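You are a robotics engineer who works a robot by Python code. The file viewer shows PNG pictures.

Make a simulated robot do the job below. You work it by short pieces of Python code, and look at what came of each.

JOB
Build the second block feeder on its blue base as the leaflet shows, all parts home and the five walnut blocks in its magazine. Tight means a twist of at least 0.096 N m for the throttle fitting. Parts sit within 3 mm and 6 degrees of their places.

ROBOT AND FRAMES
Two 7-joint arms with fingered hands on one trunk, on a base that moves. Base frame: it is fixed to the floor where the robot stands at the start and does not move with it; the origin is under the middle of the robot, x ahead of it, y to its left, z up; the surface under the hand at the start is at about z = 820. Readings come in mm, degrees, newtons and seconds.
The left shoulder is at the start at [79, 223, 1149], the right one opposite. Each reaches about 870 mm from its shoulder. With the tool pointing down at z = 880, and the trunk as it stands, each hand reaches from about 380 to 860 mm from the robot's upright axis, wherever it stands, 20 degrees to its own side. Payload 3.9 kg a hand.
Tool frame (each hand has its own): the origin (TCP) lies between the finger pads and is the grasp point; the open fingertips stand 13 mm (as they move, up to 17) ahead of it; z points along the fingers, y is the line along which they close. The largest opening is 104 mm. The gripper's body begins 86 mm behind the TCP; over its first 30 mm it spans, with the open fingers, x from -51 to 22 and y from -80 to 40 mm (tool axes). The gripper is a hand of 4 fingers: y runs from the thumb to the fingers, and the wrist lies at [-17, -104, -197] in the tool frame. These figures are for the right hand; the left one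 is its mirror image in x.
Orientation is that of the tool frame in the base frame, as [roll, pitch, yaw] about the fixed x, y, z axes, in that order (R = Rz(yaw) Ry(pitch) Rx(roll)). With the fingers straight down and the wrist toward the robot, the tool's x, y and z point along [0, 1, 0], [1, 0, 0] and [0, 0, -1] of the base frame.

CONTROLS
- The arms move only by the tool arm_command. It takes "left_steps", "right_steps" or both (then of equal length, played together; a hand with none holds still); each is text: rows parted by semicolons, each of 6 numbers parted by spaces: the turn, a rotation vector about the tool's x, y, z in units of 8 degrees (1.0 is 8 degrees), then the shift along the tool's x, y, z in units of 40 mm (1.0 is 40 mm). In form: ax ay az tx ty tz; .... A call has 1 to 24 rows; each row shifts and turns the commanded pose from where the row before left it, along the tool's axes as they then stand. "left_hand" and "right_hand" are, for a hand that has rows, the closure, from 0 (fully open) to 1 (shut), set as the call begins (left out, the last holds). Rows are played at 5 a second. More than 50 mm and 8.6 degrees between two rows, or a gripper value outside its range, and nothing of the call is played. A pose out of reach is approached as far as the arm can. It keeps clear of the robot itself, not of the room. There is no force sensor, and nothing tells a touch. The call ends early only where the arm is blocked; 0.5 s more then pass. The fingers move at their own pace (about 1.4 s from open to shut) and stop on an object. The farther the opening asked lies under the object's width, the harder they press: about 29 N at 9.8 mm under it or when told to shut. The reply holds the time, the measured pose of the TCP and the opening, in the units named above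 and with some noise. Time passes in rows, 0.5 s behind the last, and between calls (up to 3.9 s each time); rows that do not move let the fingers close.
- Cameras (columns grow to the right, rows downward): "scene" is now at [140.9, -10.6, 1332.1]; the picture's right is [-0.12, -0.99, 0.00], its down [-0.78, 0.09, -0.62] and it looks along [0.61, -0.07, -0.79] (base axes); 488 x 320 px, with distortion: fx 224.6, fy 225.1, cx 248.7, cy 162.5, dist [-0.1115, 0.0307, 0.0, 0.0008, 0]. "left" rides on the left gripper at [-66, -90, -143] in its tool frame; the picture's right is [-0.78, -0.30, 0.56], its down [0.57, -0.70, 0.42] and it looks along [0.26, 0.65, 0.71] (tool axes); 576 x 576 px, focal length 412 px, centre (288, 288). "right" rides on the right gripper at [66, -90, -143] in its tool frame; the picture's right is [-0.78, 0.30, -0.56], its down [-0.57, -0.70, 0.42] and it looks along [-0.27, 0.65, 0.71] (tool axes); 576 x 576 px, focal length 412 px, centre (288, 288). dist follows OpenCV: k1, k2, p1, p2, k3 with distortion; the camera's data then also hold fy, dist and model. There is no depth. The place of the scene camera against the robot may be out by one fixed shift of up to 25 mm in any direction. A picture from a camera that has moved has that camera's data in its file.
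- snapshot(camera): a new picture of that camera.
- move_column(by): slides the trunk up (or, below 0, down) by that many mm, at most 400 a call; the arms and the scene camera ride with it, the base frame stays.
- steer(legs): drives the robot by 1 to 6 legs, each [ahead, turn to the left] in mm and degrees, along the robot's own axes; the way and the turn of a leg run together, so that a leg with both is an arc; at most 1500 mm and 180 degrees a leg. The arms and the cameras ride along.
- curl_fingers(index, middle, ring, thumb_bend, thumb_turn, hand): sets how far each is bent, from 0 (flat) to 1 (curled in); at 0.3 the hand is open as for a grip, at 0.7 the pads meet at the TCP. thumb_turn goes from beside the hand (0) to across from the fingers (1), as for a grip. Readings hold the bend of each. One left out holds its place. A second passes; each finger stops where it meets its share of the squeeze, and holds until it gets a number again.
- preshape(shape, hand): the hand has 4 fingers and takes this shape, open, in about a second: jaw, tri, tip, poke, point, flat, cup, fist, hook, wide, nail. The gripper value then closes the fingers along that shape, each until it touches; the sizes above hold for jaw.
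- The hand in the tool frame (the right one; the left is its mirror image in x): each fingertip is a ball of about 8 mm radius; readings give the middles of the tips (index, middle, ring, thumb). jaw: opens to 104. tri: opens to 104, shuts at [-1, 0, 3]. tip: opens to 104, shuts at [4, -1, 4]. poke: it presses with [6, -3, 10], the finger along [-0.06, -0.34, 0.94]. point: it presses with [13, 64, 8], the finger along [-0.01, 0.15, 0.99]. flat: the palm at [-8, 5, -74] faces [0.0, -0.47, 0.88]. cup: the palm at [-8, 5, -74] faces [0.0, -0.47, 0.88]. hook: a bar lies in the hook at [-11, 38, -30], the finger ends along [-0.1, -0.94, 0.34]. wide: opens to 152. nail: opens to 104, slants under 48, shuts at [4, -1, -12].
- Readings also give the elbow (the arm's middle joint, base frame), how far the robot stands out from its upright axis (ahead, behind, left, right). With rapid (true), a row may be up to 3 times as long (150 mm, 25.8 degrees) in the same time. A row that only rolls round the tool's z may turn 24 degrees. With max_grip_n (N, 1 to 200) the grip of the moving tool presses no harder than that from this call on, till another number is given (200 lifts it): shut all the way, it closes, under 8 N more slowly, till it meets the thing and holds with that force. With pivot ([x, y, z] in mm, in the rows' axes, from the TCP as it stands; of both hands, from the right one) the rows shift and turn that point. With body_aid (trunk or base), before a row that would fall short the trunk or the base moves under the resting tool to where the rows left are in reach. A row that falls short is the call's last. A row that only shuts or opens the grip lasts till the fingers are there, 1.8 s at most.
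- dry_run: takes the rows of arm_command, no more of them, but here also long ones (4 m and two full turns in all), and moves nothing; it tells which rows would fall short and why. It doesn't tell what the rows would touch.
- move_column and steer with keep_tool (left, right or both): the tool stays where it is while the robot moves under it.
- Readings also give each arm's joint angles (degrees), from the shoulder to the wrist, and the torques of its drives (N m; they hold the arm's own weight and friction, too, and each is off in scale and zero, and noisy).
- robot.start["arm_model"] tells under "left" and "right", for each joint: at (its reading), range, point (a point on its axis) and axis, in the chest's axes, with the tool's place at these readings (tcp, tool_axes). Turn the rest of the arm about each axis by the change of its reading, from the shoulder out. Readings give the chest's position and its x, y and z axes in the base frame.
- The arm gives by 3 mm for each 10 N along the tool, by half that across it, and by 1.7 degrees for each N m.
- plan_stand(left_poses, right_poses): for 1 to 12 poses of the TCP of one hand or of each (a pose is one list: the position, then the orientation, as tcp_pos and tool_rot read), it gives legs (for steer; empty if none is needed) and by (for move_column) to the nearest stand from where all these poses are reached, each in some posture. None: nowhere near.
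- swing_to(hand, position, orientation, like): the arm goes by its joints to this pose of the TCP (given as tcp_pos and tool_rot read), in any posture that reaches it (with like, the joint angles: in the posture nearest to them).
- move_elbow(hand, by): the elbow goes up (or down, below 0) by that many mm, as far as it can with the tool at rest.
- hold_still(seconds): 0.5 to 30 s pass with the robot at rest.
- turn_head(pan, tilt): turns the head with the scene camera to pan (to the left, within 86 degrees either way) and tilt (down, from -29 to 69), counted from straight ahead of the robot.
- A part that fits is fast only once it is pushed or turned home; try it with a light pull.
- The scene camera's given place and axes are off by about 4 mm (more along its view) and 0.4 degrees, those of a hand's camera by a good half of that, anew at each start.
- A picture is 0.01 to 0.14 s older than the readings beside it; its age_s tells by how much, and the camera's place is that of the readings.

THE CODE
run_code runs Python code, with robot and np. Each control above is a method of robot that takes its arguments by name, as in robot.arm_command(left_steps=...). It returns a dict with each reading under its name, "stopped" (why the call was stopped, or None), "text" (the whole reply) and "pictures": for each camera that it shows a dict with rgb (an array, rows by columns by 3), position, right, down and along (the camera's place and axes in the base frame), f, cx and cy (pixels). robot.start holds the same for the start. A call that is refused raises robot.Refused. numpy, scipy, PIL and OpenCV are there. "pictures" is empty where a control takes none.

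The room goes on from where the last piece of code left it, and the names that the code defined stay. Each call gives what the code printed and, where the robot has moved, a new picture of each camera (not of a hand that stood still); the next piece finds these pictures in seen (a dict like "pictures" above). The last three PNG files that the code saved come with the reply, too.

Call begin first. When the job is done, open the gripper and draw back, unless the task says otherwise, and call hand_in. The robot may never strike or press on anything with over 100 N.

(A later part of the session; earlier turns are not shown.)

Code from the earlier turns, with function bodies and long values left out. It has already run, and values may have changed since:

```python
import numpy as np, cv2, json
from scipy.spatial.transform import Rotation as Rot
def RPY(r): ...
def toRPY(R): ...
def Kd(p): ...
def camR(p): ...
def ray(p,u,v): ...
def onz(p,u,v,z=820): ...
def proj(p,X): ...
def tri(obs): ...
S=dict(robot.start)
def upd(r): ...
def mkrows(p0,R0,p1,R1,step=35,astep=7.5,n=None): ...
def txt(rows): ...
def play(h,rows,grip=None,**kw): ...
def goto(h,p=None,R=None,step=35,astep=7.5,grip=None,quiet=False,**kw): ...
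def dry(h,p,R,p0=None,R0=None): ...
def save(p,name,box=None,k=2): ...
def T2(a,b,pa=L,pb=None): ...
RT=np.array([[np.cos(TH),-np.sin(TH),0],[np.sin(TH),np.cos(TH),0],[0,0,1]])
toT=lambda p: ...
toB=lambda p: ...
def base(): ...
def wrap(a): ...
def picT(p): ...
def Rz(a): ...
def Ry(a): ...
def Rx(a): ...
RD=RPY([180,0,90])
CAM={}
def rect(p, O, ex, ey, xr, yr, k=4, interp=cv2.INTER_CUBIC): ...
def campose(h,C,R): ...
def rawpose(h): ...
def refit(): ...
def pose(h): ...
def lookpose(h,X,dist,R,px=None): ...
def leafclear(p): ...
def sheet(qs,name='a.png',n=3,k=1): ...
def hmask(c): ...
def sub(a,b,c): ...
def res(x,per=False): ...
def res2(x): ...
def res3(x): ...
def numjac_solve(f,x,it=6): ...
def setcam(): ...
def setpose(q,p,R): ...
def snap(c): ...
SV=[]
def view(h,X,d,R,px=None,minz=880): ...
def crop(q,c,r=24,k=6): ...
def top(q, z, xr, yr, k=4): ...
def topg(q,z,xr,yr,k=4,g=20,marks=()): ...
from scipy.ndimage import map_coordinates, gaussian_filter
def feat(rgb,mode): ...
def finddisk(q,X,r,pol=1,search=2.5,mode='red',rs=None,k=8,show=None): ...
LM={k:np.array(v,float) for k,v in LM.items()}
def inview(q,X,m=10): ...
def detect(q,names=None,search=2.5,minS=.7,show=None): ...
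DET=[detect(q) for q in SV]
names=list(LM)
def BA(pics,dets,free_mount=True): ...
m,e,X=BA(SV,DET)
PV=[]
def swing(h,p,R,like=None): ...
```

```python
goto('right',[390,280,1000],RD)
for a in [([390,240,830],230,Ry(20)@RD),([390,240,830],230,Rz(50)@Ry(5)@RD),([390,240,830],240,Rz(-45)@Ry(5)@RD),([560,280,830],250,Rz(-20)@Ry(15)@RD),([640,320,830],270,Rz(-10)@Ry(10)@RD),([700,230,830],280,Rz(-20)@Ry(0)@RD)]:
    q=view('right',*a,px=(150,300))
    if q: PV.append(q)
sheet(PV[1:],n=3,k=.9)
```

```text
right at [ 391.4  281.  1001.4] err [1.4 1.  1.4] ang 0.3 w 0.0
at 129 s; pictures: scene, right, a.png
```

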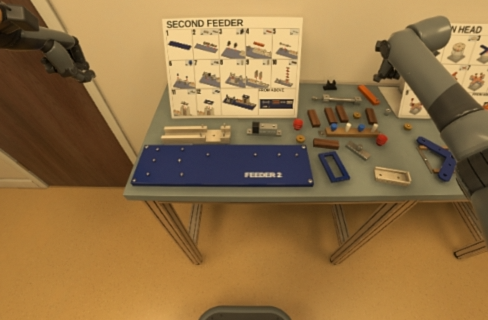

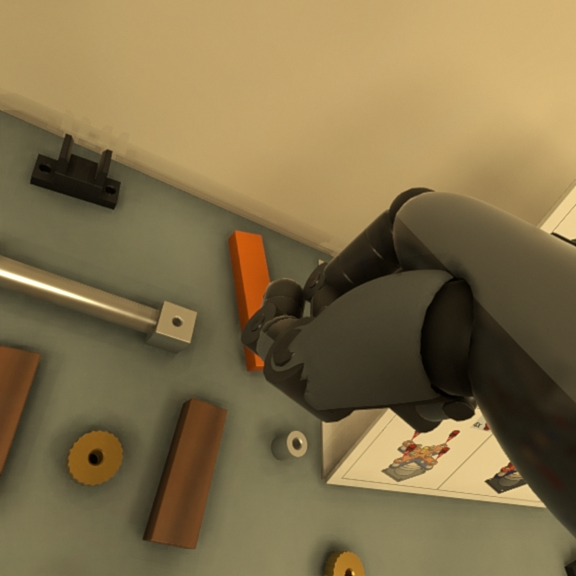

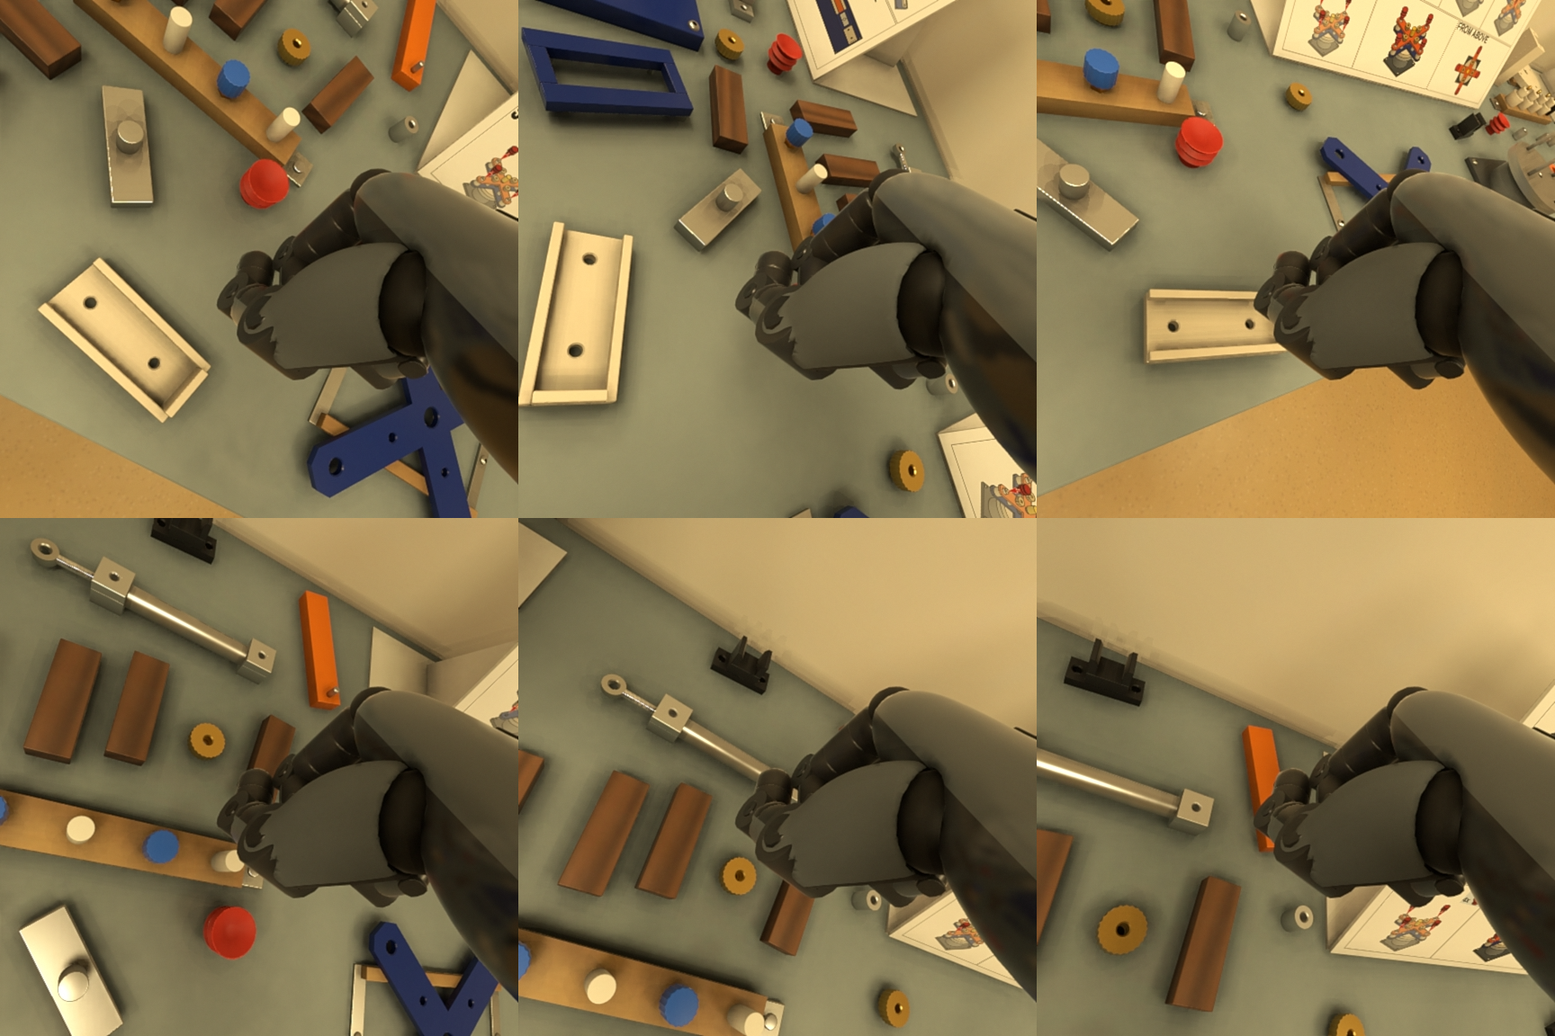

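```python
for q in PV: print(q['tcp'])
q=snap('right')
goto('right',[560,230,1020],RD)
A=[topg(PV[0],833,(340,860),(60,500),1.7),topg(PV[4],833,(340,860),(60,500),1.7)]
save(np.hstack(A),'a.png',k=1)
save(np.hstack([topg(PV[i],832,(330,430),(180,300),4.3,10) for i in(1,2,3)]),'b.png',k=1)
```

```text
[435.4 314.  893.9]
[381.5 176.8 892.5]
[424.4 181.8 892.3]
[330.  217.4 899.2]
[522.3 227.9 913.3]
[599.1 263.6 928.9]
[630.9 191.1 931.1]
right at [ 557.7  230.  1019.9] err [-2.3  0.  -0.1] ang 0.1 w 0.0
at 130 s; pictures: scene, right, a.png, b.png
```

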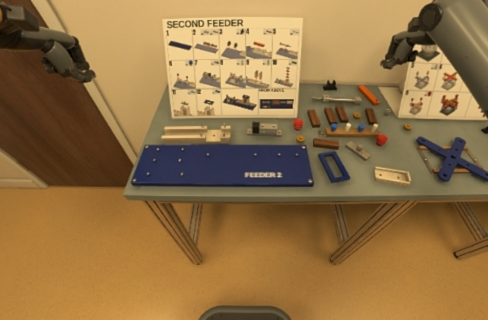

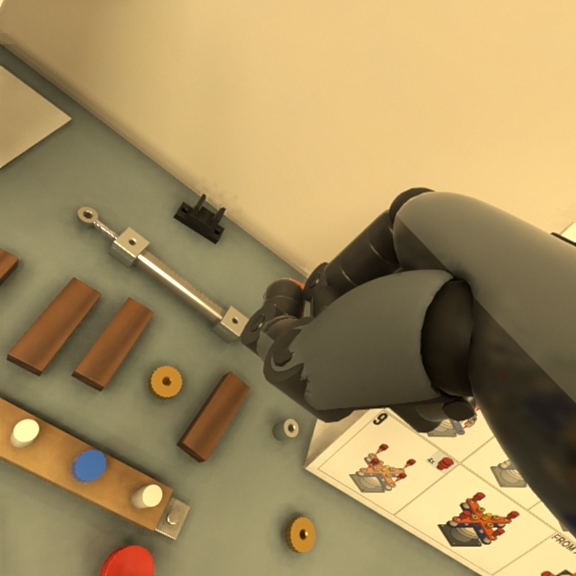

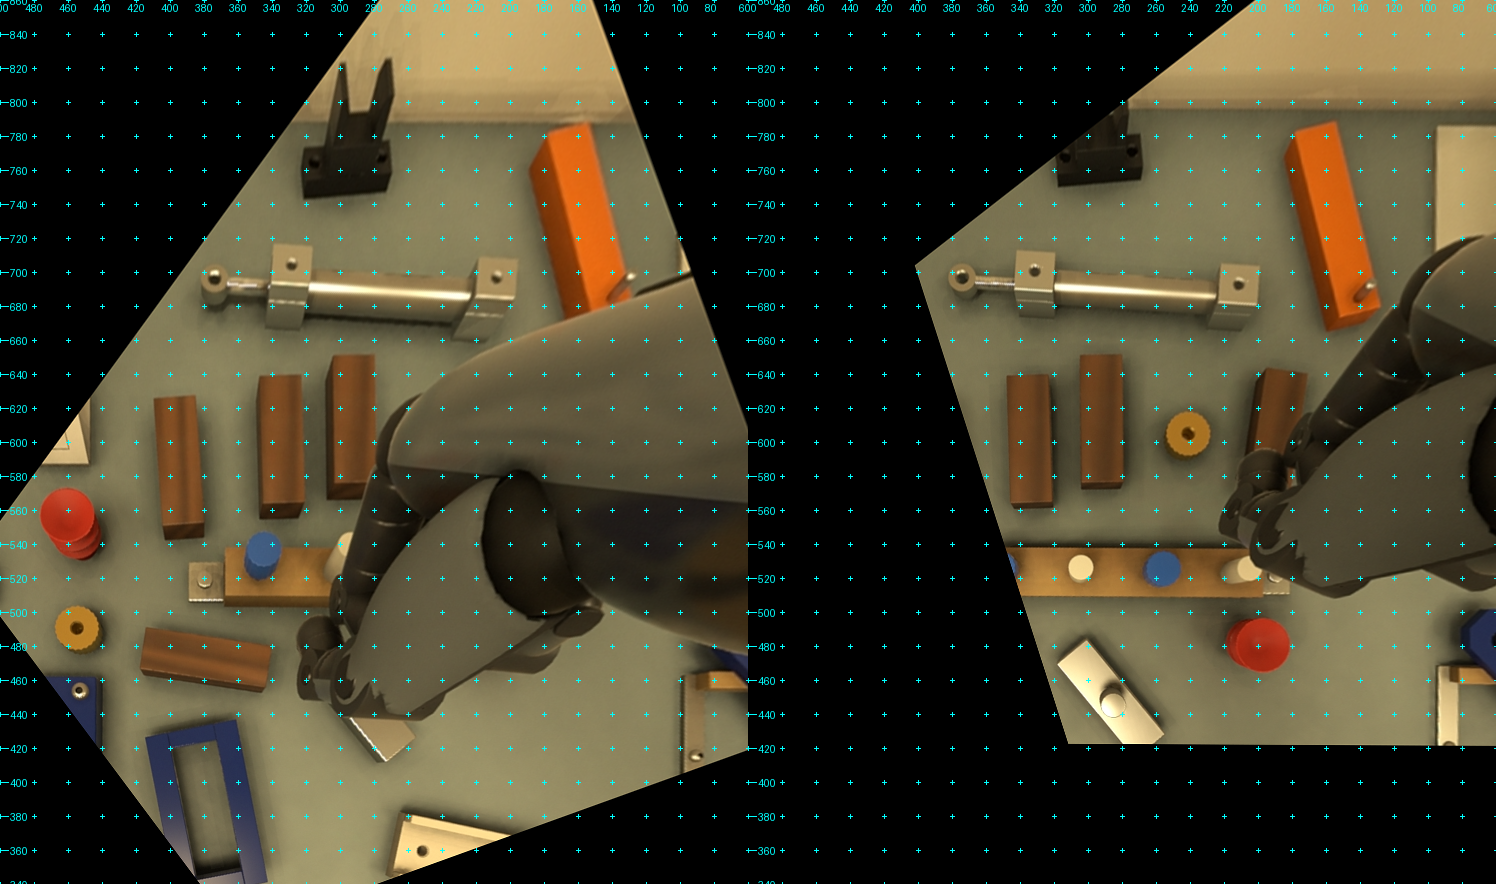

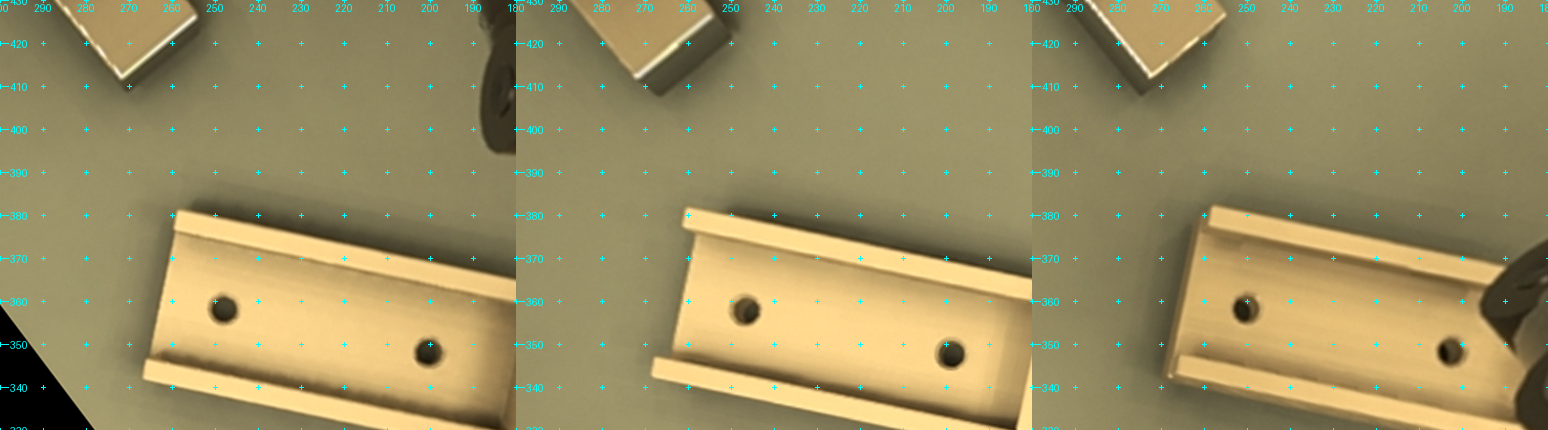

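```python
def tridisk(qs,X,rs,pol,mode='gray',search=3.,it=2,minS=.25,show=None):
    X=np.array(X,float)
    for i in range(it):
        o=[];R_=[]
        for q in qs:
            if not inview(q,X): continue
            e=finddisk(q,X,rs[0],pol,search if i==0 else 1.2,mode,rs,show=show if i==it-1 else None)
            if e and e['s']>minS: o.append((q,*e['uv']));R_.append((e['r'],round(e['s'],2)))
        if len(o)<2: return X,None,R_
        X,er=tri(o)
    return X,er,R_
save(np.vstack([topg(SV[i],844,(470,560),(670,890),5,10) for i in(1,2,7)]),'a.png',k=1)
```

```text
at 130 s; pictures: a.png
```

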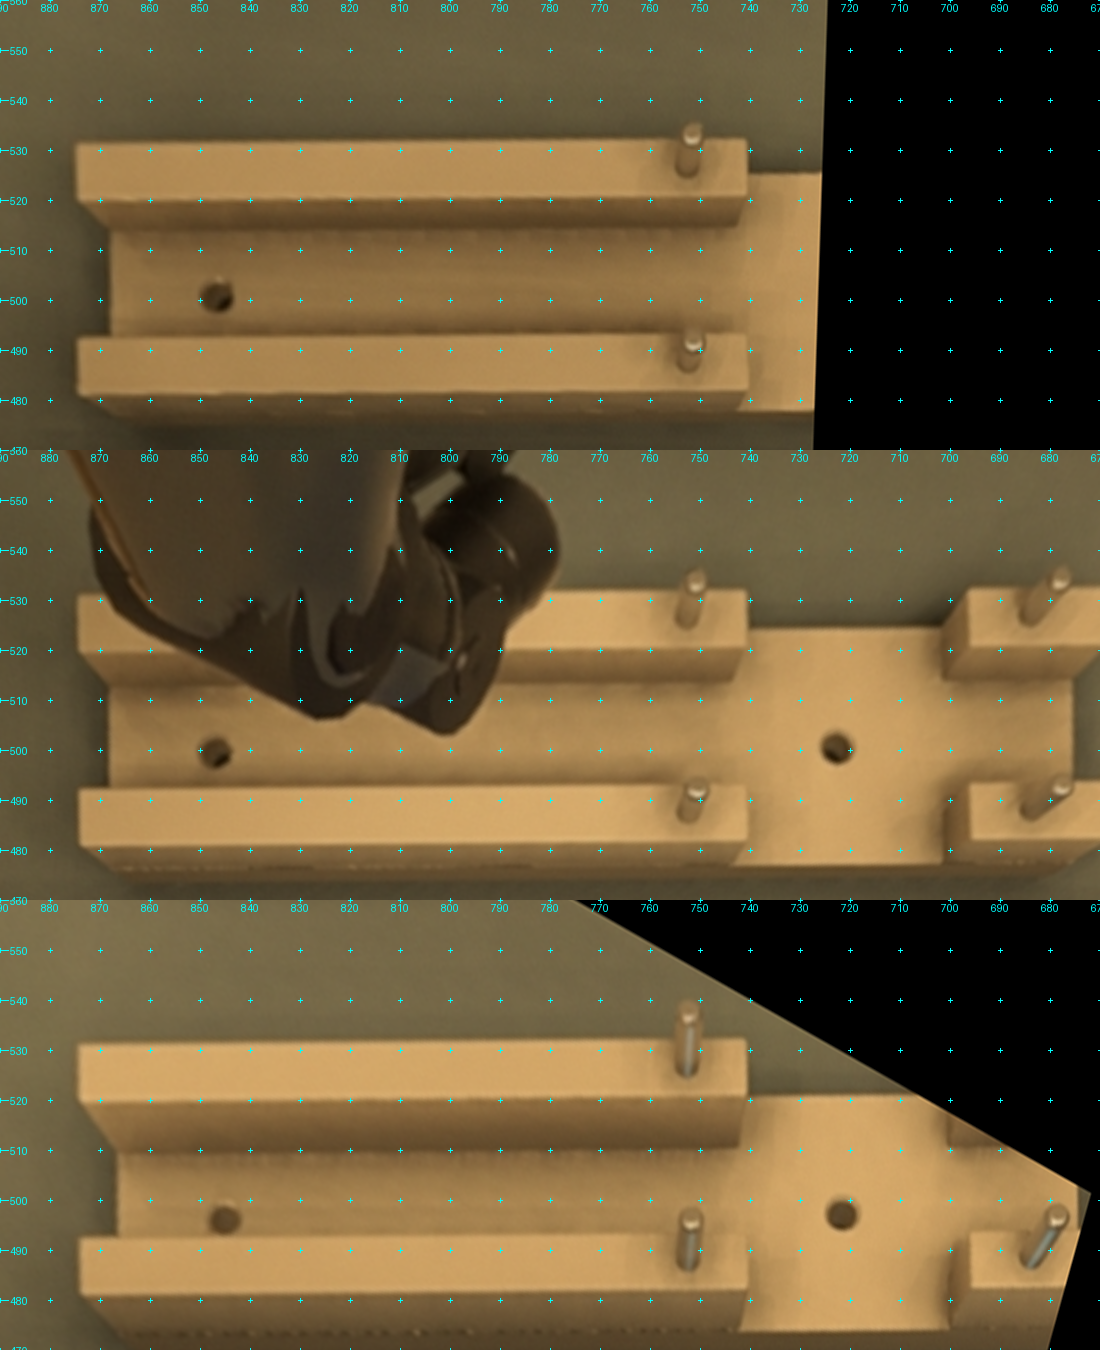

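```python
def Tm(p,R): T=np.eye(4);T[:3,:3]=R;T[:3,3]=p;return T
def Tz(x,y,z,a): return Tm([x,y,z],Rz(a))
def ap(T,X): return np.asarray(X,float)@T[:3,:3].T+T[:3,3]
inv=np.linalg.inv
def Tq(q): return Tm(q['tcp'],q['R'])
# geometry: boxes [(x0,x1,y0,y1,z0,z1)], cyl [(axis,c1,c2,a0,a1,r)], circ [(x,y,z,r)] (hole rims facing up)
def inside(G,X,eps=0):
    m=np.zeros(X.shape[:-1],bool)
    for b in G.get('box',[]): m|=(X[...,0]>b[0]+eps)&(X[...,0]<b[1]-eps)&(X[...,1]>b[2]+eps)&(X[...,1]<b[3]-eps)&(X[...,2]>b[4]+eps)&(X[...,2]<b[5]-eps)
    for ax,c1,c2,a0,a1,r in G.get('cyl',[]):
        i,j=[k for k in range(3) if k!=ax]
        m|=(np.hypot(X[...,i]-c1,X[...,j]-c2)<r-eps)&(X[...,ax]>a0+eps)&(X[...,ax]<a1-eps)
    return m
def samples(G,C,cnt=None,ds=2.5):
    P=[];D=[];A=[];B=[];kind=[];out=[];it=iter(cnt) if cnt else None
    def N(L):
        n=next(it) if it else max(2,int(abs(L)/ds)); out.append(n); return n
    I=np.eye(3)
    for b in G.get('box',[]):
        for ax in range(3):
            i,j=[k for k in range(3) if k!=ax];n=N(b[2*ax+1]-b[2*ax])
            t=b[2*ax]+(np.arange(n)+.5)/n*(b[2*ax+1]-b[2*ax])
            for a in(0,1):
                for c in(0,1):
                    X=np.zeros((n,3));X[:,ax]=t;X[:,i]=b[2*i+a];X[:,j]=b[2*j+c]
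                    P.append(X);D.append(np.tile(I[ax],(n,1)));A.append(np.tile(I[i],(n,1)));B.append(np.tile(I[j],(n,1)));kind+=[0]*n
    def circle(ax,c1,c2,a,r,kd):
        i,j=[k for k in range(3) if k!=ax];n=max(12,N(2*np.pi*r*1.5));th=(np.arange(n)+.5)*2*np.pi/n
        U=np.cos(th)[:,None]*I[i]+np.sin(th)[:,None]*I[j];V=-np.sin(th)[:,None]*I[i]+np.cos(th)[:,None]*I[j]
        P.append(c1*I[i]+c2*I[j]+a*I[ax]+r*U);D.append(V);A.append(U);B.append(np.tile(I[ax],(n,1)));kind.extend([kd]*n)
    for ax,c1,c2,a0,a1,r in G.get('cyl',[]):
        circle(ax,c1,c2,a0,r,0);circle(ax,c1,c2,a1,r,0)
        i,j=[k for k in range(3) if k!=ax];n=N((a1-a0)*1.3);t=a0+(np.arange(n)+.5)/n*(a1-a0)
        v=np.array([C[i]-c1,C[j]-c2]);d=np.linalg.norm(v);th=np.arctan2(v[1],v[0]);al=np.arccos(min(1,r/d))
        for sg in(1,-1):
            U=np.cos(th+sg*al)*I[i]+np.sin(th+sg*al)*I[j]
            P.append(c1*I[i]+c2*I[j]+r*U+t[:,None]*I[ax]);D.append(np.tile(I[ax],(n,1)));A.append(np.tile(U,(n,1)));B.append(np.tile(I[ax],(n,1)));kind+=[1]*n
    for x_,y_,z_,r in G.get('circ',[]): circle(2,x_,y_,z_,r,2)
    return np.vstack(P),np.vstack(D),np.vstack(A),np.vstack(B),np.array(kind),out
def visible(G,P,A,B,kind,C,occ=None):
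    e=.15;cnt=sum(inside(G,P+sa*e*A+sb*e*B)*1 for sa in(1,-1) for sb in(1,-1))
    ok=np.where(kind==0,(cnt==1)|(cnt==3),True)
    V=C-P;V/=np.linalg.norm(V,axis=1)[:,None]
    t=np.r_[np.arange(.6,12,.6),np.arange(12,130,1.5)]
    X=P[:,None]+V[:,None]*t[None,:,None]
    ok&=~inside(G,X,.02).any(1)
    if occ is not None: ok&=~occ(X).any(1)
    return ok
def pj(q,X):
    Xc=(X-q['position'])@np.array([q['right'],q['down'],q['along']]).T
    return Xc[:,:2]/Xc[:,2:]*411.7+288
def grads(q):
    if '_g' not in q:
        F=np.sqrt(q['rgb'].astype(np.float32)+4)*10
        q['_g']=[[gaussian_filter(F[...,c],.7,order=o) for c in range(3)] for o in((0,1),(1,0))]
    return q['_g']
def findedge(q,uv,nv,sr,thr=1.2):
    gx,gy=grads(q);s_=np.arange(-sr-.5,sr+.51,.25);tv=np.c_[-nv[:,1],nv[:,0]]
    gn=0;gt=0
    for c in range(3):
        a=0;b=0
        for o in(-1.2,0,1.2):
            X=uv[:,None]+nv[:,None]*s_[None,:,None]+o*tv[:,None]
            a=a+map_coordinates(gx[c],[X[...,1],X[...,0]],order=1)/3;b=b+map_coordinates(gy[c],[X[...,1],X[...,0]],order=1)/3
        gn=gn+(a*nv[:,:1]+b*nv[:,1:])**2;gt=gt+(a*tv[:,:1]+b*tv[:,1:])**2
    gn=np.sqrt(gn/3);gt=np.sqrt(gt/3)
    pk=np.zeros_like(gn,bool);pk[:,1:-1]=(gn[:,1:-1]>=gn[:,:-2])&(gn[:,1:-1]>gn[:,2:])
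    scv=np.where(pk&(gt<.4*gn)&(gn>thr),np.sqrt(gn)*np.exp(-.5*(s_/(sr*.8))**2),0);i=scv.argmax(1);r=np.arange(len(uv));ok=scv[r,i]>0;i=np.clip(i,1,len(s_)-2)
    a,b,c=gn[r,i-1],gn[r,i],gn[r,i+1];off=s_[i]+.25*np.clip(.5*(a-c)/(a-2*b+c-1e-9),-1,1)
    return off,ok,b
def fit(geo,par,T,qs,free=(),dof='xyza',srs=(6,4,2.5,1.5,1.5),psig=None,campri=None,verbose=True,thr=1.2,occ=None):
    # T: part pose in the world; dof from x,y,z (world shifts), a (yaw), r,p (tilts); campri: sigma of a shift of each camera
    par=dict(par);T=T.copy();T0=T.copy();par0=dict(par);di=['xyzrpa'.index(c) for c in dof];nq=len(qs)
    off=np.zeros((nq,3));tot=np.zeros(6);psig=np.array(psig if psig is not None else [20,20,20,20,20,20.])
    def unpack(x):
        d=np.zeros(6);d[di]=x[:len(di)];T2=T.copy();T2[:3,:3]=Rot.from_rotvec(np.radians(d[3:])).as_matrix()@T[:3,:3];T2[:3,3]+=d[:3]
        p2=dict(par)
        for k_,v in zip(free,x[len(di):]): p2[k_]=par[k_]+v
        o2=off+(x[len(di)+len(free):].reshape(nq,3) if campri else 0)
        return T2,p2,o2,d
    for sr in srs:
        G=geo(par);M=[]
        for q,o in zip(qs,off):
            C=ap(inv(T),q['position']+o);P,D,A,B,kind,cnt=samples(G,C)
            ok=visible(G,P,A,B,kind,C,(lambda X:occ(ap(T,X))) if occ else None);W=ap(T,P)-o;uv=pj(q,W);d=pj(q,W+.1*D@T[:3,:3].T)-uv;ln=np.linalg.norm(d,axis=1)
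            ok&=(uv>4).all(1)&(uv<571).all(1)&(ln>.03)&((W-q['position'])@q['along']>20)
            if 'mask' in q: ok&=q['mask'][np.clip(uv[:,1],0,575).astype(int),np.clip(uv[:,0],0,575).astype(int)]>0
            idx=np.where(ok)[0];nv=(np.c_[d[:,1],-d[:,0]]/ln[:,None])[idx]
            if len(idx)==0: M.append((C,cnt,idx,nv,uv[idx],np.zeros(0)));continue
            f,g,mag=findedge(q,uv[idx],nv,sr,thr)
            M.append((C,cnt,idx[g],nv[g],(uv[idx]+nv*f[:,None])[g],np.minimum(1,mag[g]/5)**.5))
        def rr(x):
            T2,p2,o2,d=unpack(x);G2=geo(p2);out=[]
            for q,o,(C,cnt,idx,nv,tg,mg) in zip(qs,o2,M):
                P=samples(G2,C,cnt)[0][idx];out.append(((pj(q,ap(T2,P)-o)-tg)*nv).sum(1))
            pr=np.r_[((tot+d)/psig)[di],[(p2[k_]-par0[k_])/5 for k_ in free],(o2/campri).ravel() if campri else []]
            return np.concatenate(out),pr
        nx=len(di)+len(free)+(3*nq if campri else 0);x=np.zeros(nx);r0,p0=rr(x);mg=np.concatenate([m[5] for m in M])
        if nx==0: r=r0;w=mg;H=np.eye(1);continue
        J=np.zeros((len(r0),nx));Jp=np.zeros((len(p0),nx))
        for i in range(nx):
            y=x.copy();y[i]=.01;a,b=rr(y);J[:,i]=(a-r0)/.01;Jp[:,i]=(b-p0)/.01
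        for c in np.geomspace(sr,max(.35,sr/5),8):
            r=r0+J@x;w=mg/(1+(r/c)**2)**2;H=J.T@(J*w[:,None])/.6**2+Jp.T@Jp;x=-np.linalg.solve(H,J.T@(w*r0)/.6**2+Jp.T@p0)
        T,par,off,d=unpack(x);tot+=d
    if verbose:
        print('fit n',[len(m[2]) for m in M],'inl %.2f med %.2f'%((abs(r)<.6).mean(),np.median(abs(r))),'pos',T[:3,3].round(2).tolist(),'rpy',toRPY(T[:3,:3]).round(2).tolist(),'sd',np.sqrt(np.diag(inv(H)))[:len(di)].round(2).tolist(),{k_:round(float(par[k_]),2) for k_ in free},'off %.1f'%abs(off).max() if campri else '')
    fit.off=off
    return T,par
def overlay(q,items,k=3,pad=15,off=0,box=None,maxw=760):
    pts=[]
    for G,T in items:
        C=ap(inv(T),q['position']+off);P,D,A,B,kind,cnt=samples(G,C,ds=1.2);ok=visible(G,P,A,B,kind,C);pts.append(pj(q,ap(T,P[ok])-off))
    uv=np.vstack(pts)
    if box is None: box=np.clip(np.r_[uv.min(0)-pad,uv.max(0)+pad],0,576).astype(int)
    if box[2]-box[0]<5 or box[3]-box[1]<5: return np.zeros((10,10,3),np.uint8)
    k=min(k,maxw/max(box[2]-box[0],box[3]-box[1]))
    im=cv2.warpAffine(q['rgb'],np.array([[k,0,-k*box[0]],[0,k,-k*box[1]]],float),(int((box[2]-box[0])*k),int((box[3]-box[1])*k)),flags=cv2.INTER_CUBIC)
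    for col,pp in zip([(0,255,0),(255,0,255),(0,255,255),(255,255,0)]*5,pts):
        for u,v in (pp-box[:2])*k: 
            if 0<=u<im.shape[1] and 0<=v<im.shape[0]: cv2.circle(im,(int(u*16),int(v*16)),10,col,-1,cv2.LINE_AA,4)
    return im
# part frames: x across (away from me when in place), y along (to the left), z up from the underside
def g_guide(p):
    w,c=p['w']/2,p['c']/2;bx=[(-w,w,p['y0'],p['y3'],0,p['f'])]
    for a,b in((-w,-c),(c,w)): bx+=[(a,b,p['y0'],p['y1'],p['f']-1,p['h']),(a,b,p['y2'],p['y3'],p['f']-1,p['h'])]
    return dict(box=bx,cyl=[(2,sx*p['px'],y,p['h']-1,p['ph'],p['pr']) for sx in(1,-1) for y in(p['pa'],p['pb'])],circ=[(0,p['d']/2,p['f'],p['r']),(0,-p['d']/2,p['f'],p['r'])])
pg=dict(w=50.5,c=27,y0=-118,y1=-92,y2=-47,y3=87,f=10,h=24,px=19.5,pa=-35,pb=-104,ph=35,pr=2.4,d=132.4,r=3.4)
GQ=[SV[i] for i in(0,1,2,3,5,7,12)]
for q in SV+PV: q['mask']=hmask(q['cam'])
Tg,pg=fit(g_guide,pg,Tz(506.8,787,820,.5),GQ,free=[k for k in pg if k!='d'],dof='xya',campri=.3)
sheet([overlay(q,[(g_guide(pg),Tg)],off=o) for q,o in list(zip(GQ,fit.off))[1:3]],n=2)
```

```text
fit n [331, 349, 460, 184, 291, 450, 443] inl 0.90 med 0.17 pos [505.89, 784.84, 820.0] rpy [0.0, 0.0, 0.43] sd [0.13, 0.15, 0.02] {'w': 50.05, 'c': 27.09, 'y0': -116.02, 'y1': -88.28, 'y2': -44.01, 'y3': 88.8, 'f': 9.53, 'h': 25.57, 'px': 19.22, 'pa': -32.17, 'pb': -100.13, 'ph': 39.03, 'pr': 2.44, 'r': 3.16} off 0.4
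at 130 s; pictures: a.png
```

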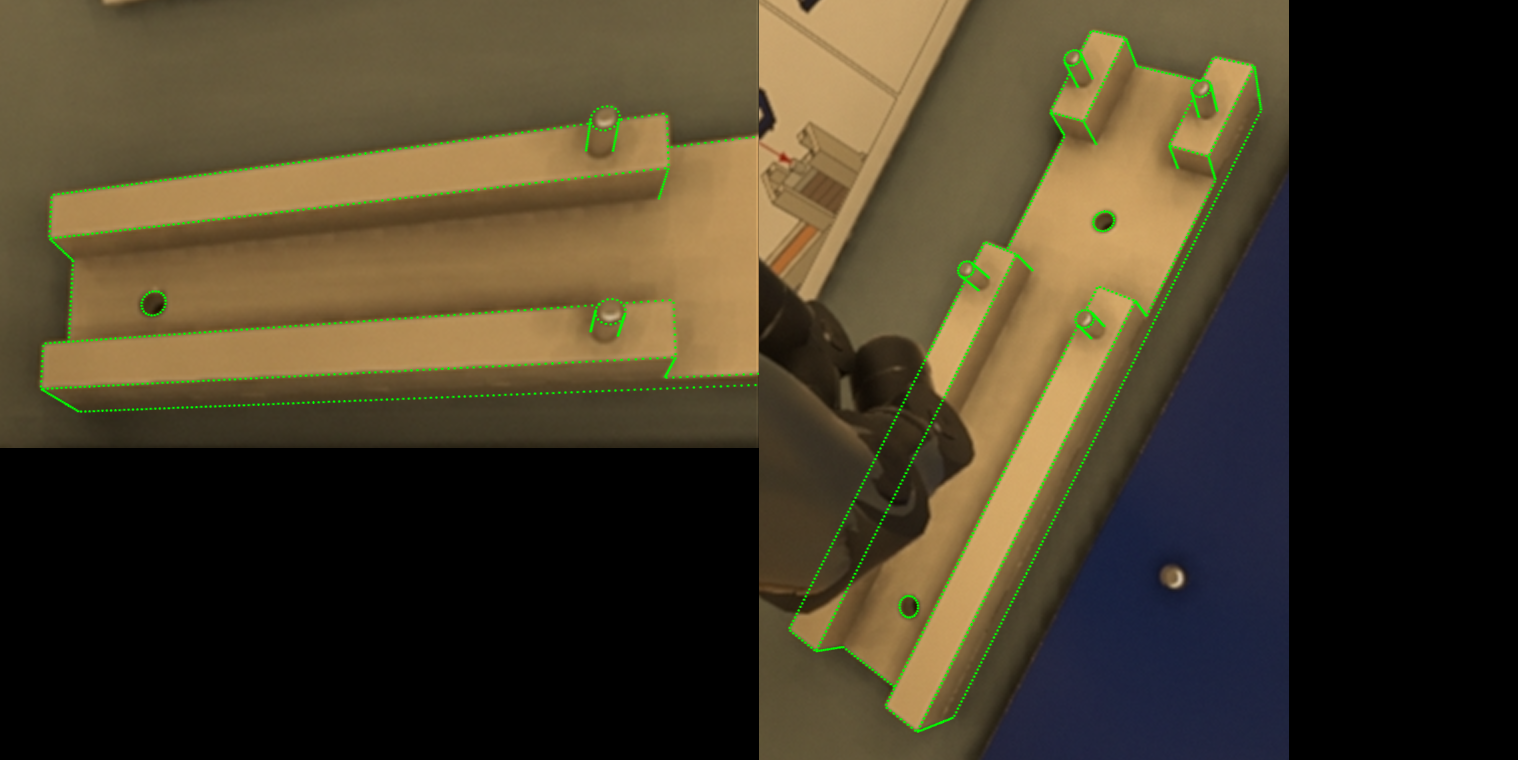

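```python
def g_base(p):
    return dict(box=[(p['x0'],p['x1'],p['y0'],p['y1'],p['zb'],p['zt'])])
pb=dict(x0=-93,x1=42,y0=-216,y1=263,zb=0,zt=15)
Tb=Tz(420.35,659.8,820,-.29)
Tb,pb=fit(g_base,pb,Tb,SV,free=list(pb),dof='a',campri=.2)
def g_tray(p):
    w,c=p['w']/2,p['c']/2
    return dict(box=[(-w,w,p['y0'],p['y1'],0,p['f']),(-w,-c,p['y0'],p['y1'],p['f']-1,p['h']),(c,w,p['y0'],p['y1'],p['f']-1,p['h']),(-c-.5,c+.5,p['y0'],p['y2'],p['f']-1,p['h2'])],circ=[(0,25,p['f'],p['r']),(0,-25,p['f'],p['r'])])
pt=dict(w=40,c=31,y0=-50,y1=40,y2=-45,f=9,h=15,h2=18,r=3.2)
print(tridisk(PV[1:4],[358,247,829],[3.2],-1)[:2],tridisk(PV[1:4],[348,199,829],[3.2],-1)[:2])
Tt,pt=fit(g_tray,pt,Tz(353,224,819.6,-12),PV[1:4],free=list(pt),dof='xya',campri=.5)
sheet([overlay(q,[(g_tray(pt),Tt)],off=o,k=2.4) for q,o in list(zip(PV[1:4],fit.off))],n=3)
```

```text
fit n [137, 139, 132, 192, 192, 226, 155, 161, 215, 151, 146, 160, 260, 43, 0, 96, 0, 0, 0, 0] inl 0.88 med 0.17 pos [420.35, 659.8, 820.0] rpy [0.0, 0.0, -0.31] sd [0.01] {'x0': -92.94, 'x1': 42.46, 'y0': -215.96, 'y1': 263.22, 'zb': -0.08, 'zt': 14.58} off 0.6
(array([358.6, 248.2, 826.9]), [0.43, 0.12, 0.41]) (array([348.4, 199.4, 826.6]), [0.42, 0.13, 0.45])
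fit n [215, 226, 195] inl 0.96 med 0.14 pos [353.56, 223.73, 819.6] rpy [0.0, 0.0, -11.87] sd [0.29, 0.3, 0.04] {'w': 40.03, 'c': 30.18, 'y0': -50.03, 'y1': 40.08, 'y2': -45.14, 'f': 6.64, 'h': 14.74, 'h2': 20.7, 'r': 3.03} off 0.4
at 130 s; pictures: a.png
```

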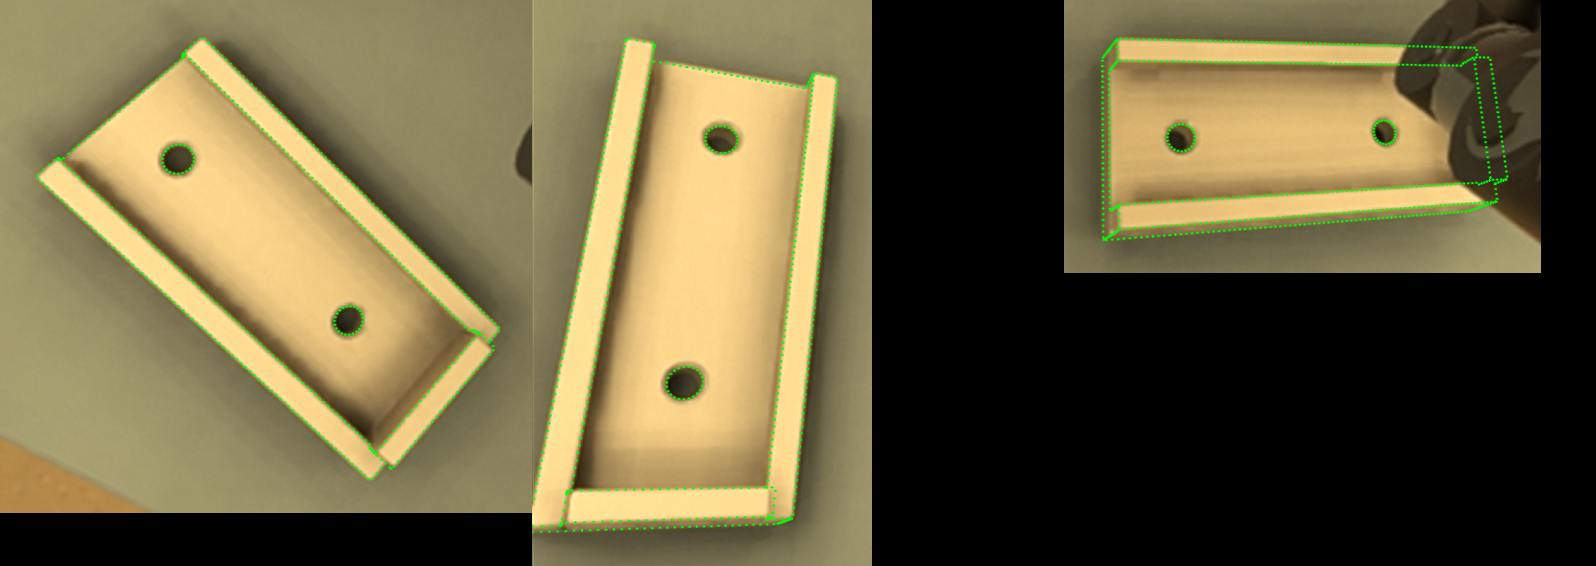

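```python
ZT=819.6;ZB=834.6
goto('right',[420,330,1080],RD)
goto('left',[400,780,1030],RD)
def grip(h,c,n=1,**kw):
    return upd(robot.arm_command(**{h+'_steps':'; '.join(['0 0 0 0 0 0']*n),h+'_hand':float(c)},**kw))
SH={}
ims=[]
for shp in('tri','tip','nail','jaw'):
    upd(robot.preshape(shape=shp,hand='left'));SH[shp]=[]
    print(shp)
    for c in(0,.3,.5,.65,.8,.9,1):
        grip('left',c);SH[shp].append((c,S['left_grip_width'],np.array(S['left_fingertips'])))
        print(c,S['left_grip_width'],S['left_fingertips'],S['left_bend'])
        if c==.8: ims.append(snap('left'))
sheet(ims,n=4,k=.65)
```

```text
right at [ 422.1  333.3 1080.1] err [2.1 3.3 0.1] ang 0.2 w 0.0
left at [ 400.8  778.9 1031.2] err [ 0.8 -1.1  1.2] ang 0.3 w 0.0
tri
0 102.6 [[-12.2, 55.2, 3.1], [11.5, 59.9, 4.2], [30.3, -6.8, -54.1], [0.0, -60.1, 1.1]] [0.33, 0.3, 0.95, 0.3, 0.97]
0.3 71.3 [[-10.7, 40.9, 4.2], [11.5, 41.7, 3.7], [29.8, -7.0, -55.0], [-0.2, -42.1, 3.6]] [0.44, 0.44, 0.96, 0.41, 0.99]
0.5 53.5 [[-9.6, 33.9, 3.7], [10.5, 34.2, 4.0], [29.7, -6.6, -54.8], [0.0, -34.9, 4.1]] [0.5, 0.5, 0.95, 0.47, 1.0]
0.65 34.6 [[-9.5, 26.0, 5.0], [10.8, 25.5, 3.5], [30.5, -8.4, -53.6], [-0.4, -27.3, 3.2]] [0.56, 0.56, 0.95, 0.57, 1.0]
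0.8 19.5 [[-7.4, 12.8, 2.7], [10.7, 15.3, 2.2], [29.8, -7.1, -55.8], [-1.2, -9.3, -0.7]] [0.68, 0.66, 0.96, 0.63, 1.0]
0.9 9.4 [[-8.5, 13.4, 4.1], [11.3, 12.9, 3.9], [30.1, -6.7, -54.6], [-0.2, -13.1, 2.7]] [0.65, 0.66, 0.95, 0.66, 1.0]
1 0.0 [[-7.7, 3.8, 3.8], [11.0, 2.0, 3.0], [30.2, -6.8, -54.4], [0.5, -5.3, 1.8]] [0.7, 0.72, 0.96, 0.7, 1.0]
tip
0 103.7 [[-12.0, 57.5, 2.9], [11.8, -4.1, -45.2], [30.5, -6.9, -54.1], [-0.2, -60.2, 0.9]] [0.31, 0.93, 0.95, 0.3, 0.98]
0.3 72.9 [[-10.1, 41.2, 5.9], [11.3, -4.2, -46.1], [30.5, -6.9, -54.1], [-0.1, -43.2, 2.4]] [0.44, 0.93, 0.95, 0.41, 0.99]
0.5 48.5 [[-10.3, 30.5, 3.7], [10.4, -3.0, -46.1], [30.5, -6.9, -54.1], [-0.5, -32.6, 3.2]] [0.52, 0.93, 0.95, 0.51, 1.0]
0.65 34.0 [[-8.8, 25.0, 4.6], [10.4, -3.0, -46.1], [30.5, -6.9, -54.1], [0.5, -27.4, 3.2]] [0.56, 0.93, 0.95, 0.57, 1.0]
0.8 17.2 [[-7.0, 5.5, 1.3], [10.5, -2.7, -49.6], [29.9, -6.9, -56.8], [-0.5, -7.9, 0.1]] [0.72, 0.95, 0.97, 0.63, 1.0]
0.9 11.0 [[-8.6, 7.9, 3.6], [11.5, -3.9, -46.7], [30.7, -6.7, -54.2], [-0.2, -7.0, 1.0]] [0.7, 0.94, 0.96, 0.66, 1.0]
1 0.2 [[-7.5, 1.4, 3.4], [11.1, -3.0, -47.8], [30.7, -7.0, -56.0], [3.4, -3.5, 1.6]] [0.72, 0.94, 0.96, 0.71, 1.0]
nail
0 94.5 [[-12.0, 57.0, 3.0], [11.0, -3.0, -46.2], [29.5, -7.7, -53.5], [0.8, -60.2, 0.6]] [0.31, 0.93, 0.95, 0.36, 0.98]
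0.3 73.2 [[-10.2, 43.1, 3.5], [11.0, -3.0, -46.2], [29.5, -7.7, -53.5], [-0.9, -45.9, 3.3]] [0.43, 0.93, 0.95, 0.42, 0.99]
0.5 52.3 [[-9.9, 33.2, -9.1], [11.6, -3.3, -46.0], [29.5, -7.7, -53.5], [0.0, -34.1, -9.8]] [0.57, 0.93, 0.95, 0.4, 1.0]
0.65 36.8 [[-8.7, 24.6, -11.9], [10.7, -3.2, -46.0], [29.5, -7.7, -53.5], [-0.7, -27.4, -12.9]] [0.68, 0.93, 0.95, 0.47, 1.0]
0.8 21.3 [[-9.2, 15.5, -12.2], [10.7, -3.2, -46.0], [29.5, -7.7, -53.5], [-0.3, -19.5, -12.2]] [0.73, 0.93, 0.95, 0.5, 1.0]
0.9 9.8 [[-8.0, 11.0, -12.5], [10.7, -3.2, -46.0], [30.7, -6.6, -54.7], [0.3, -13.7, -14.2]] [0.74, 0.93, 0.95, 0.5, 1.0]
1 0.0 [[-7.0, 2.1, -12.1], [11.1, -2.5, -47.0], [30.7, -6.6, -54.7], [-0.1, -6.9, -14.3]] [0.77, 0.94, 0.96, 0.55, 1.0]
jaw
0 95.4 [[-11.9, 57.0, 3.6], [11.5, 59.7, 3.8], [35.2, 60.0, 0.1], [0.1, -59.9, 0.8]] [0.31, 0.3, 0.3, 0.36, 0.98]
0.3 75.2 [[-11.1, 43.8, 3.8], [10.7, 44.5, 3.9], [33.2, 43.6, 0.1], [-0.4, -43.3, 2.7]] [0.41, 0.41, 0.42, 0.41, 0.99]
0.5 51.7 [[-10.4, 34.6, 4.9], [11.1, 33.7, 3.4], [32.7, 33.3, 0.4], [0.1, -35.1, 3.0]] [0.5, 0.5, 0.5, 0.5, 1.0]
0.65 36.3 [[-9.1, 24.9, 4.4], [10.6, 24.4, 4.2], [32.0, 26.7, -0.2], [0.1, -26.5, 3.0]] [0.57, 0.57, 0.56, 0.56, 1.0]
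0.8 22.4 [[-7.1, 17.0, 3.9], [10.8, 17.8, 2.7], [30.5, 18.4, 0.0], [-0.1, -18.6, 2.6]] [0.63, 0.62, 0.62, 0.62, 1.0]
0.9 10.3 [[-7.7, 8.5, 3.2], [10.4, 12.4, 2.7], [30.9, 14.1, 0.3], [-1.0, -7.5, 1.1]] [0.7, 0.68, 0.66, 0.66, 1.0]
1 0.1 [[-6.9, 5.5, 3.6], [10.5, 3.9, 3.6], [30.3, 4.4, 0.1], [1.4, -1.4, 2.2]] [0.7, 0.71, 0.71, 0.7, 1.0]
at 168 s; pictures: scene, right, left, a.png
```

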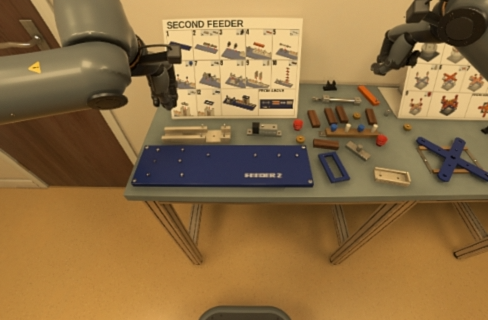

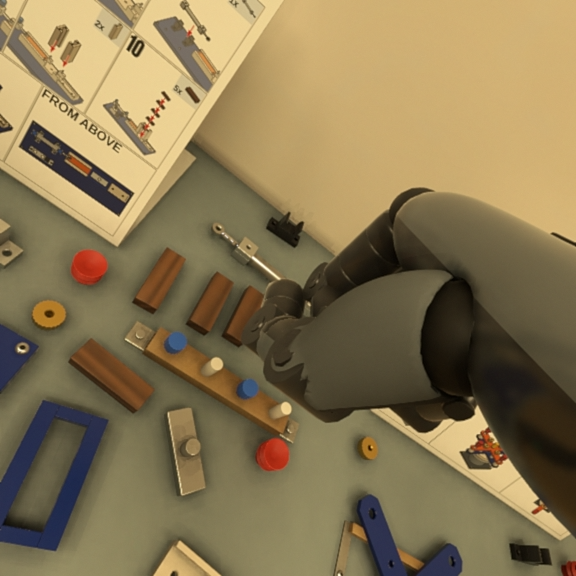

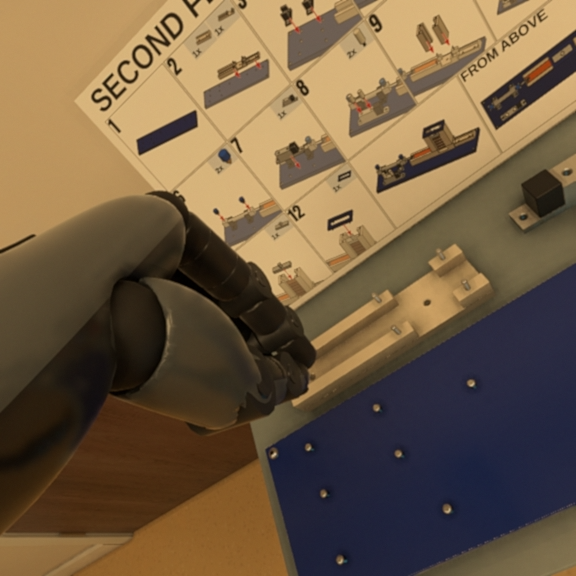

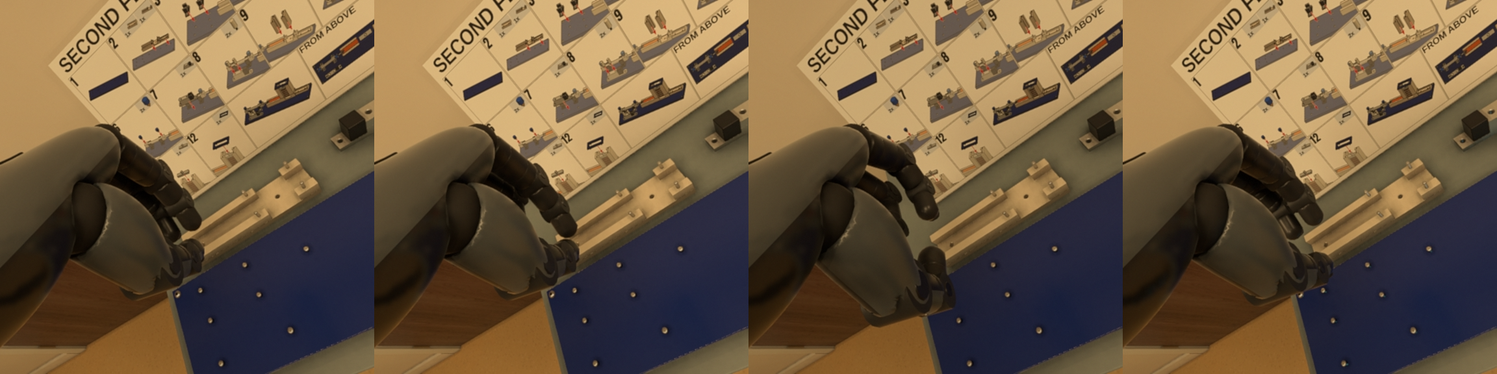

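```python
goto('left',[420,760,1030],RD)
Rv=Rz(75)@Ry(-32)@RD
p=lookpose('right',[420,760,1060],300,Rv,(140,250));print(p,dry('right',p,Rv))
goto('right',p,Rv)
ims=[]
for shp,c in(('tri',.45),('tri',.8),('tip',.7),('tip',.8),('nail',.7),('nail',.85)):
    if S['left_shape']!=shp: upd(robot.preshape(shape=shp,hand='left'))
    grip('left',c);a=(S['left_grip_width'],S['left_fingertips']);upd(robot.hold_still(seconds=1.5))
    print(shp,c,a,S['left_grip_width'],S['left_fingertips'])
    ims.append(snap('right')['rgb'][60:400,0:300])
sheet(ims,n=3,k=1.6)
```

```text
left at [ 419.9  760.5 1031.3] err [-0.1  0.5  1.3] ang 0.3 w 0.1
[ 470.   616.2 1105.7] every row is in reach
right fingertips at the last pose, as now bent (base frame): [[631.0, 383.0, 1151.0], [646.0, 371.0, 1150.0], [658.0, 356.0, 1152.0], [644.0, 422.0, 1130.0]]
right at [ 468.2  613.6 1105.4] err [-1.8 -2.6 -0.3] ang 0.2 w 0.0
tri 0.45 (57.1, [[-9.5, 36.8, 3.6], [11.0, 37.6, 4.4], [30.1, -7.1, -53.6], [0.0, -36.5, 2.5]]) 56.9 [[-10.7, 35.2, 3.9], [11.0, 37.6, 4.4], [30.1, -7.1, -53.6], [-0.2, -36.9, 2.9]]
tri 0.8 (22.2, [[-8.4, 17.3, 3.0], [10.7, 18.8, 3.5], [30.5, -7.3, -54.5], [0.3, -18.8, 3.0]]) 21.7 [[-8.4, 17.3, 3.0], [10.7, 18.8, 3.5], [30.5, -7.3, -54.5], [0.3, -18.8, 3.0]]
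tip 0.7 (29.3, [[-7.7, 18.6, 3.1], [11.2, -3.2, -46.1], [29.7, -7.5, -54.8], [0.4, -20.9, 2.0]]) 30.0 [[-8.9, 22.6, 4.6], [11.2, -3.2, -46.1], [30.0, -7.3, -53.6], [-0.5, -24.0, 2.9]]
tip 0.8 (21.4, [[-7.3, 14.0, 3.5], [11.0, -3.7, -47.1], [31.0, -7.2, -54.9], [-0.4, -14.4, 2.4]]) 21.0 [[-8.4, 17.5, 4.2], [10.8, -3.0, -45.6], [29.9, -7.1, -53.6], [-0.1, -19.5, 3.2]]
nail 0.7 (29.6, [[-8.5, 21.0, -12.1], [10.8, -3.0, -45.6], [29.9, -7.1, -53.6], [-0.8, -24.0, -13.4]]) 30.3 [[-8.8, 21.0, -10.7], [10.8, -3.0, -45.6], [29.9, -7.1, -53.6], [-0.8, -24.0, -13.4]]
nail 0.85 (15.8, [[-7.8, 12.2, -11.9], [11.2, -3.5, -47.0], [30.3, -7.7, -55.3], [-0.4, -17.1, -13.8]]) 15.3 [[-9.0, 14.3, -12.3], [11.0, -3.9, -45.7], [30.3, -7.5, -54.1], [-0.9, -15.6, -12.6]]
at 192 s; pictures: scene, right, left, a.png
```

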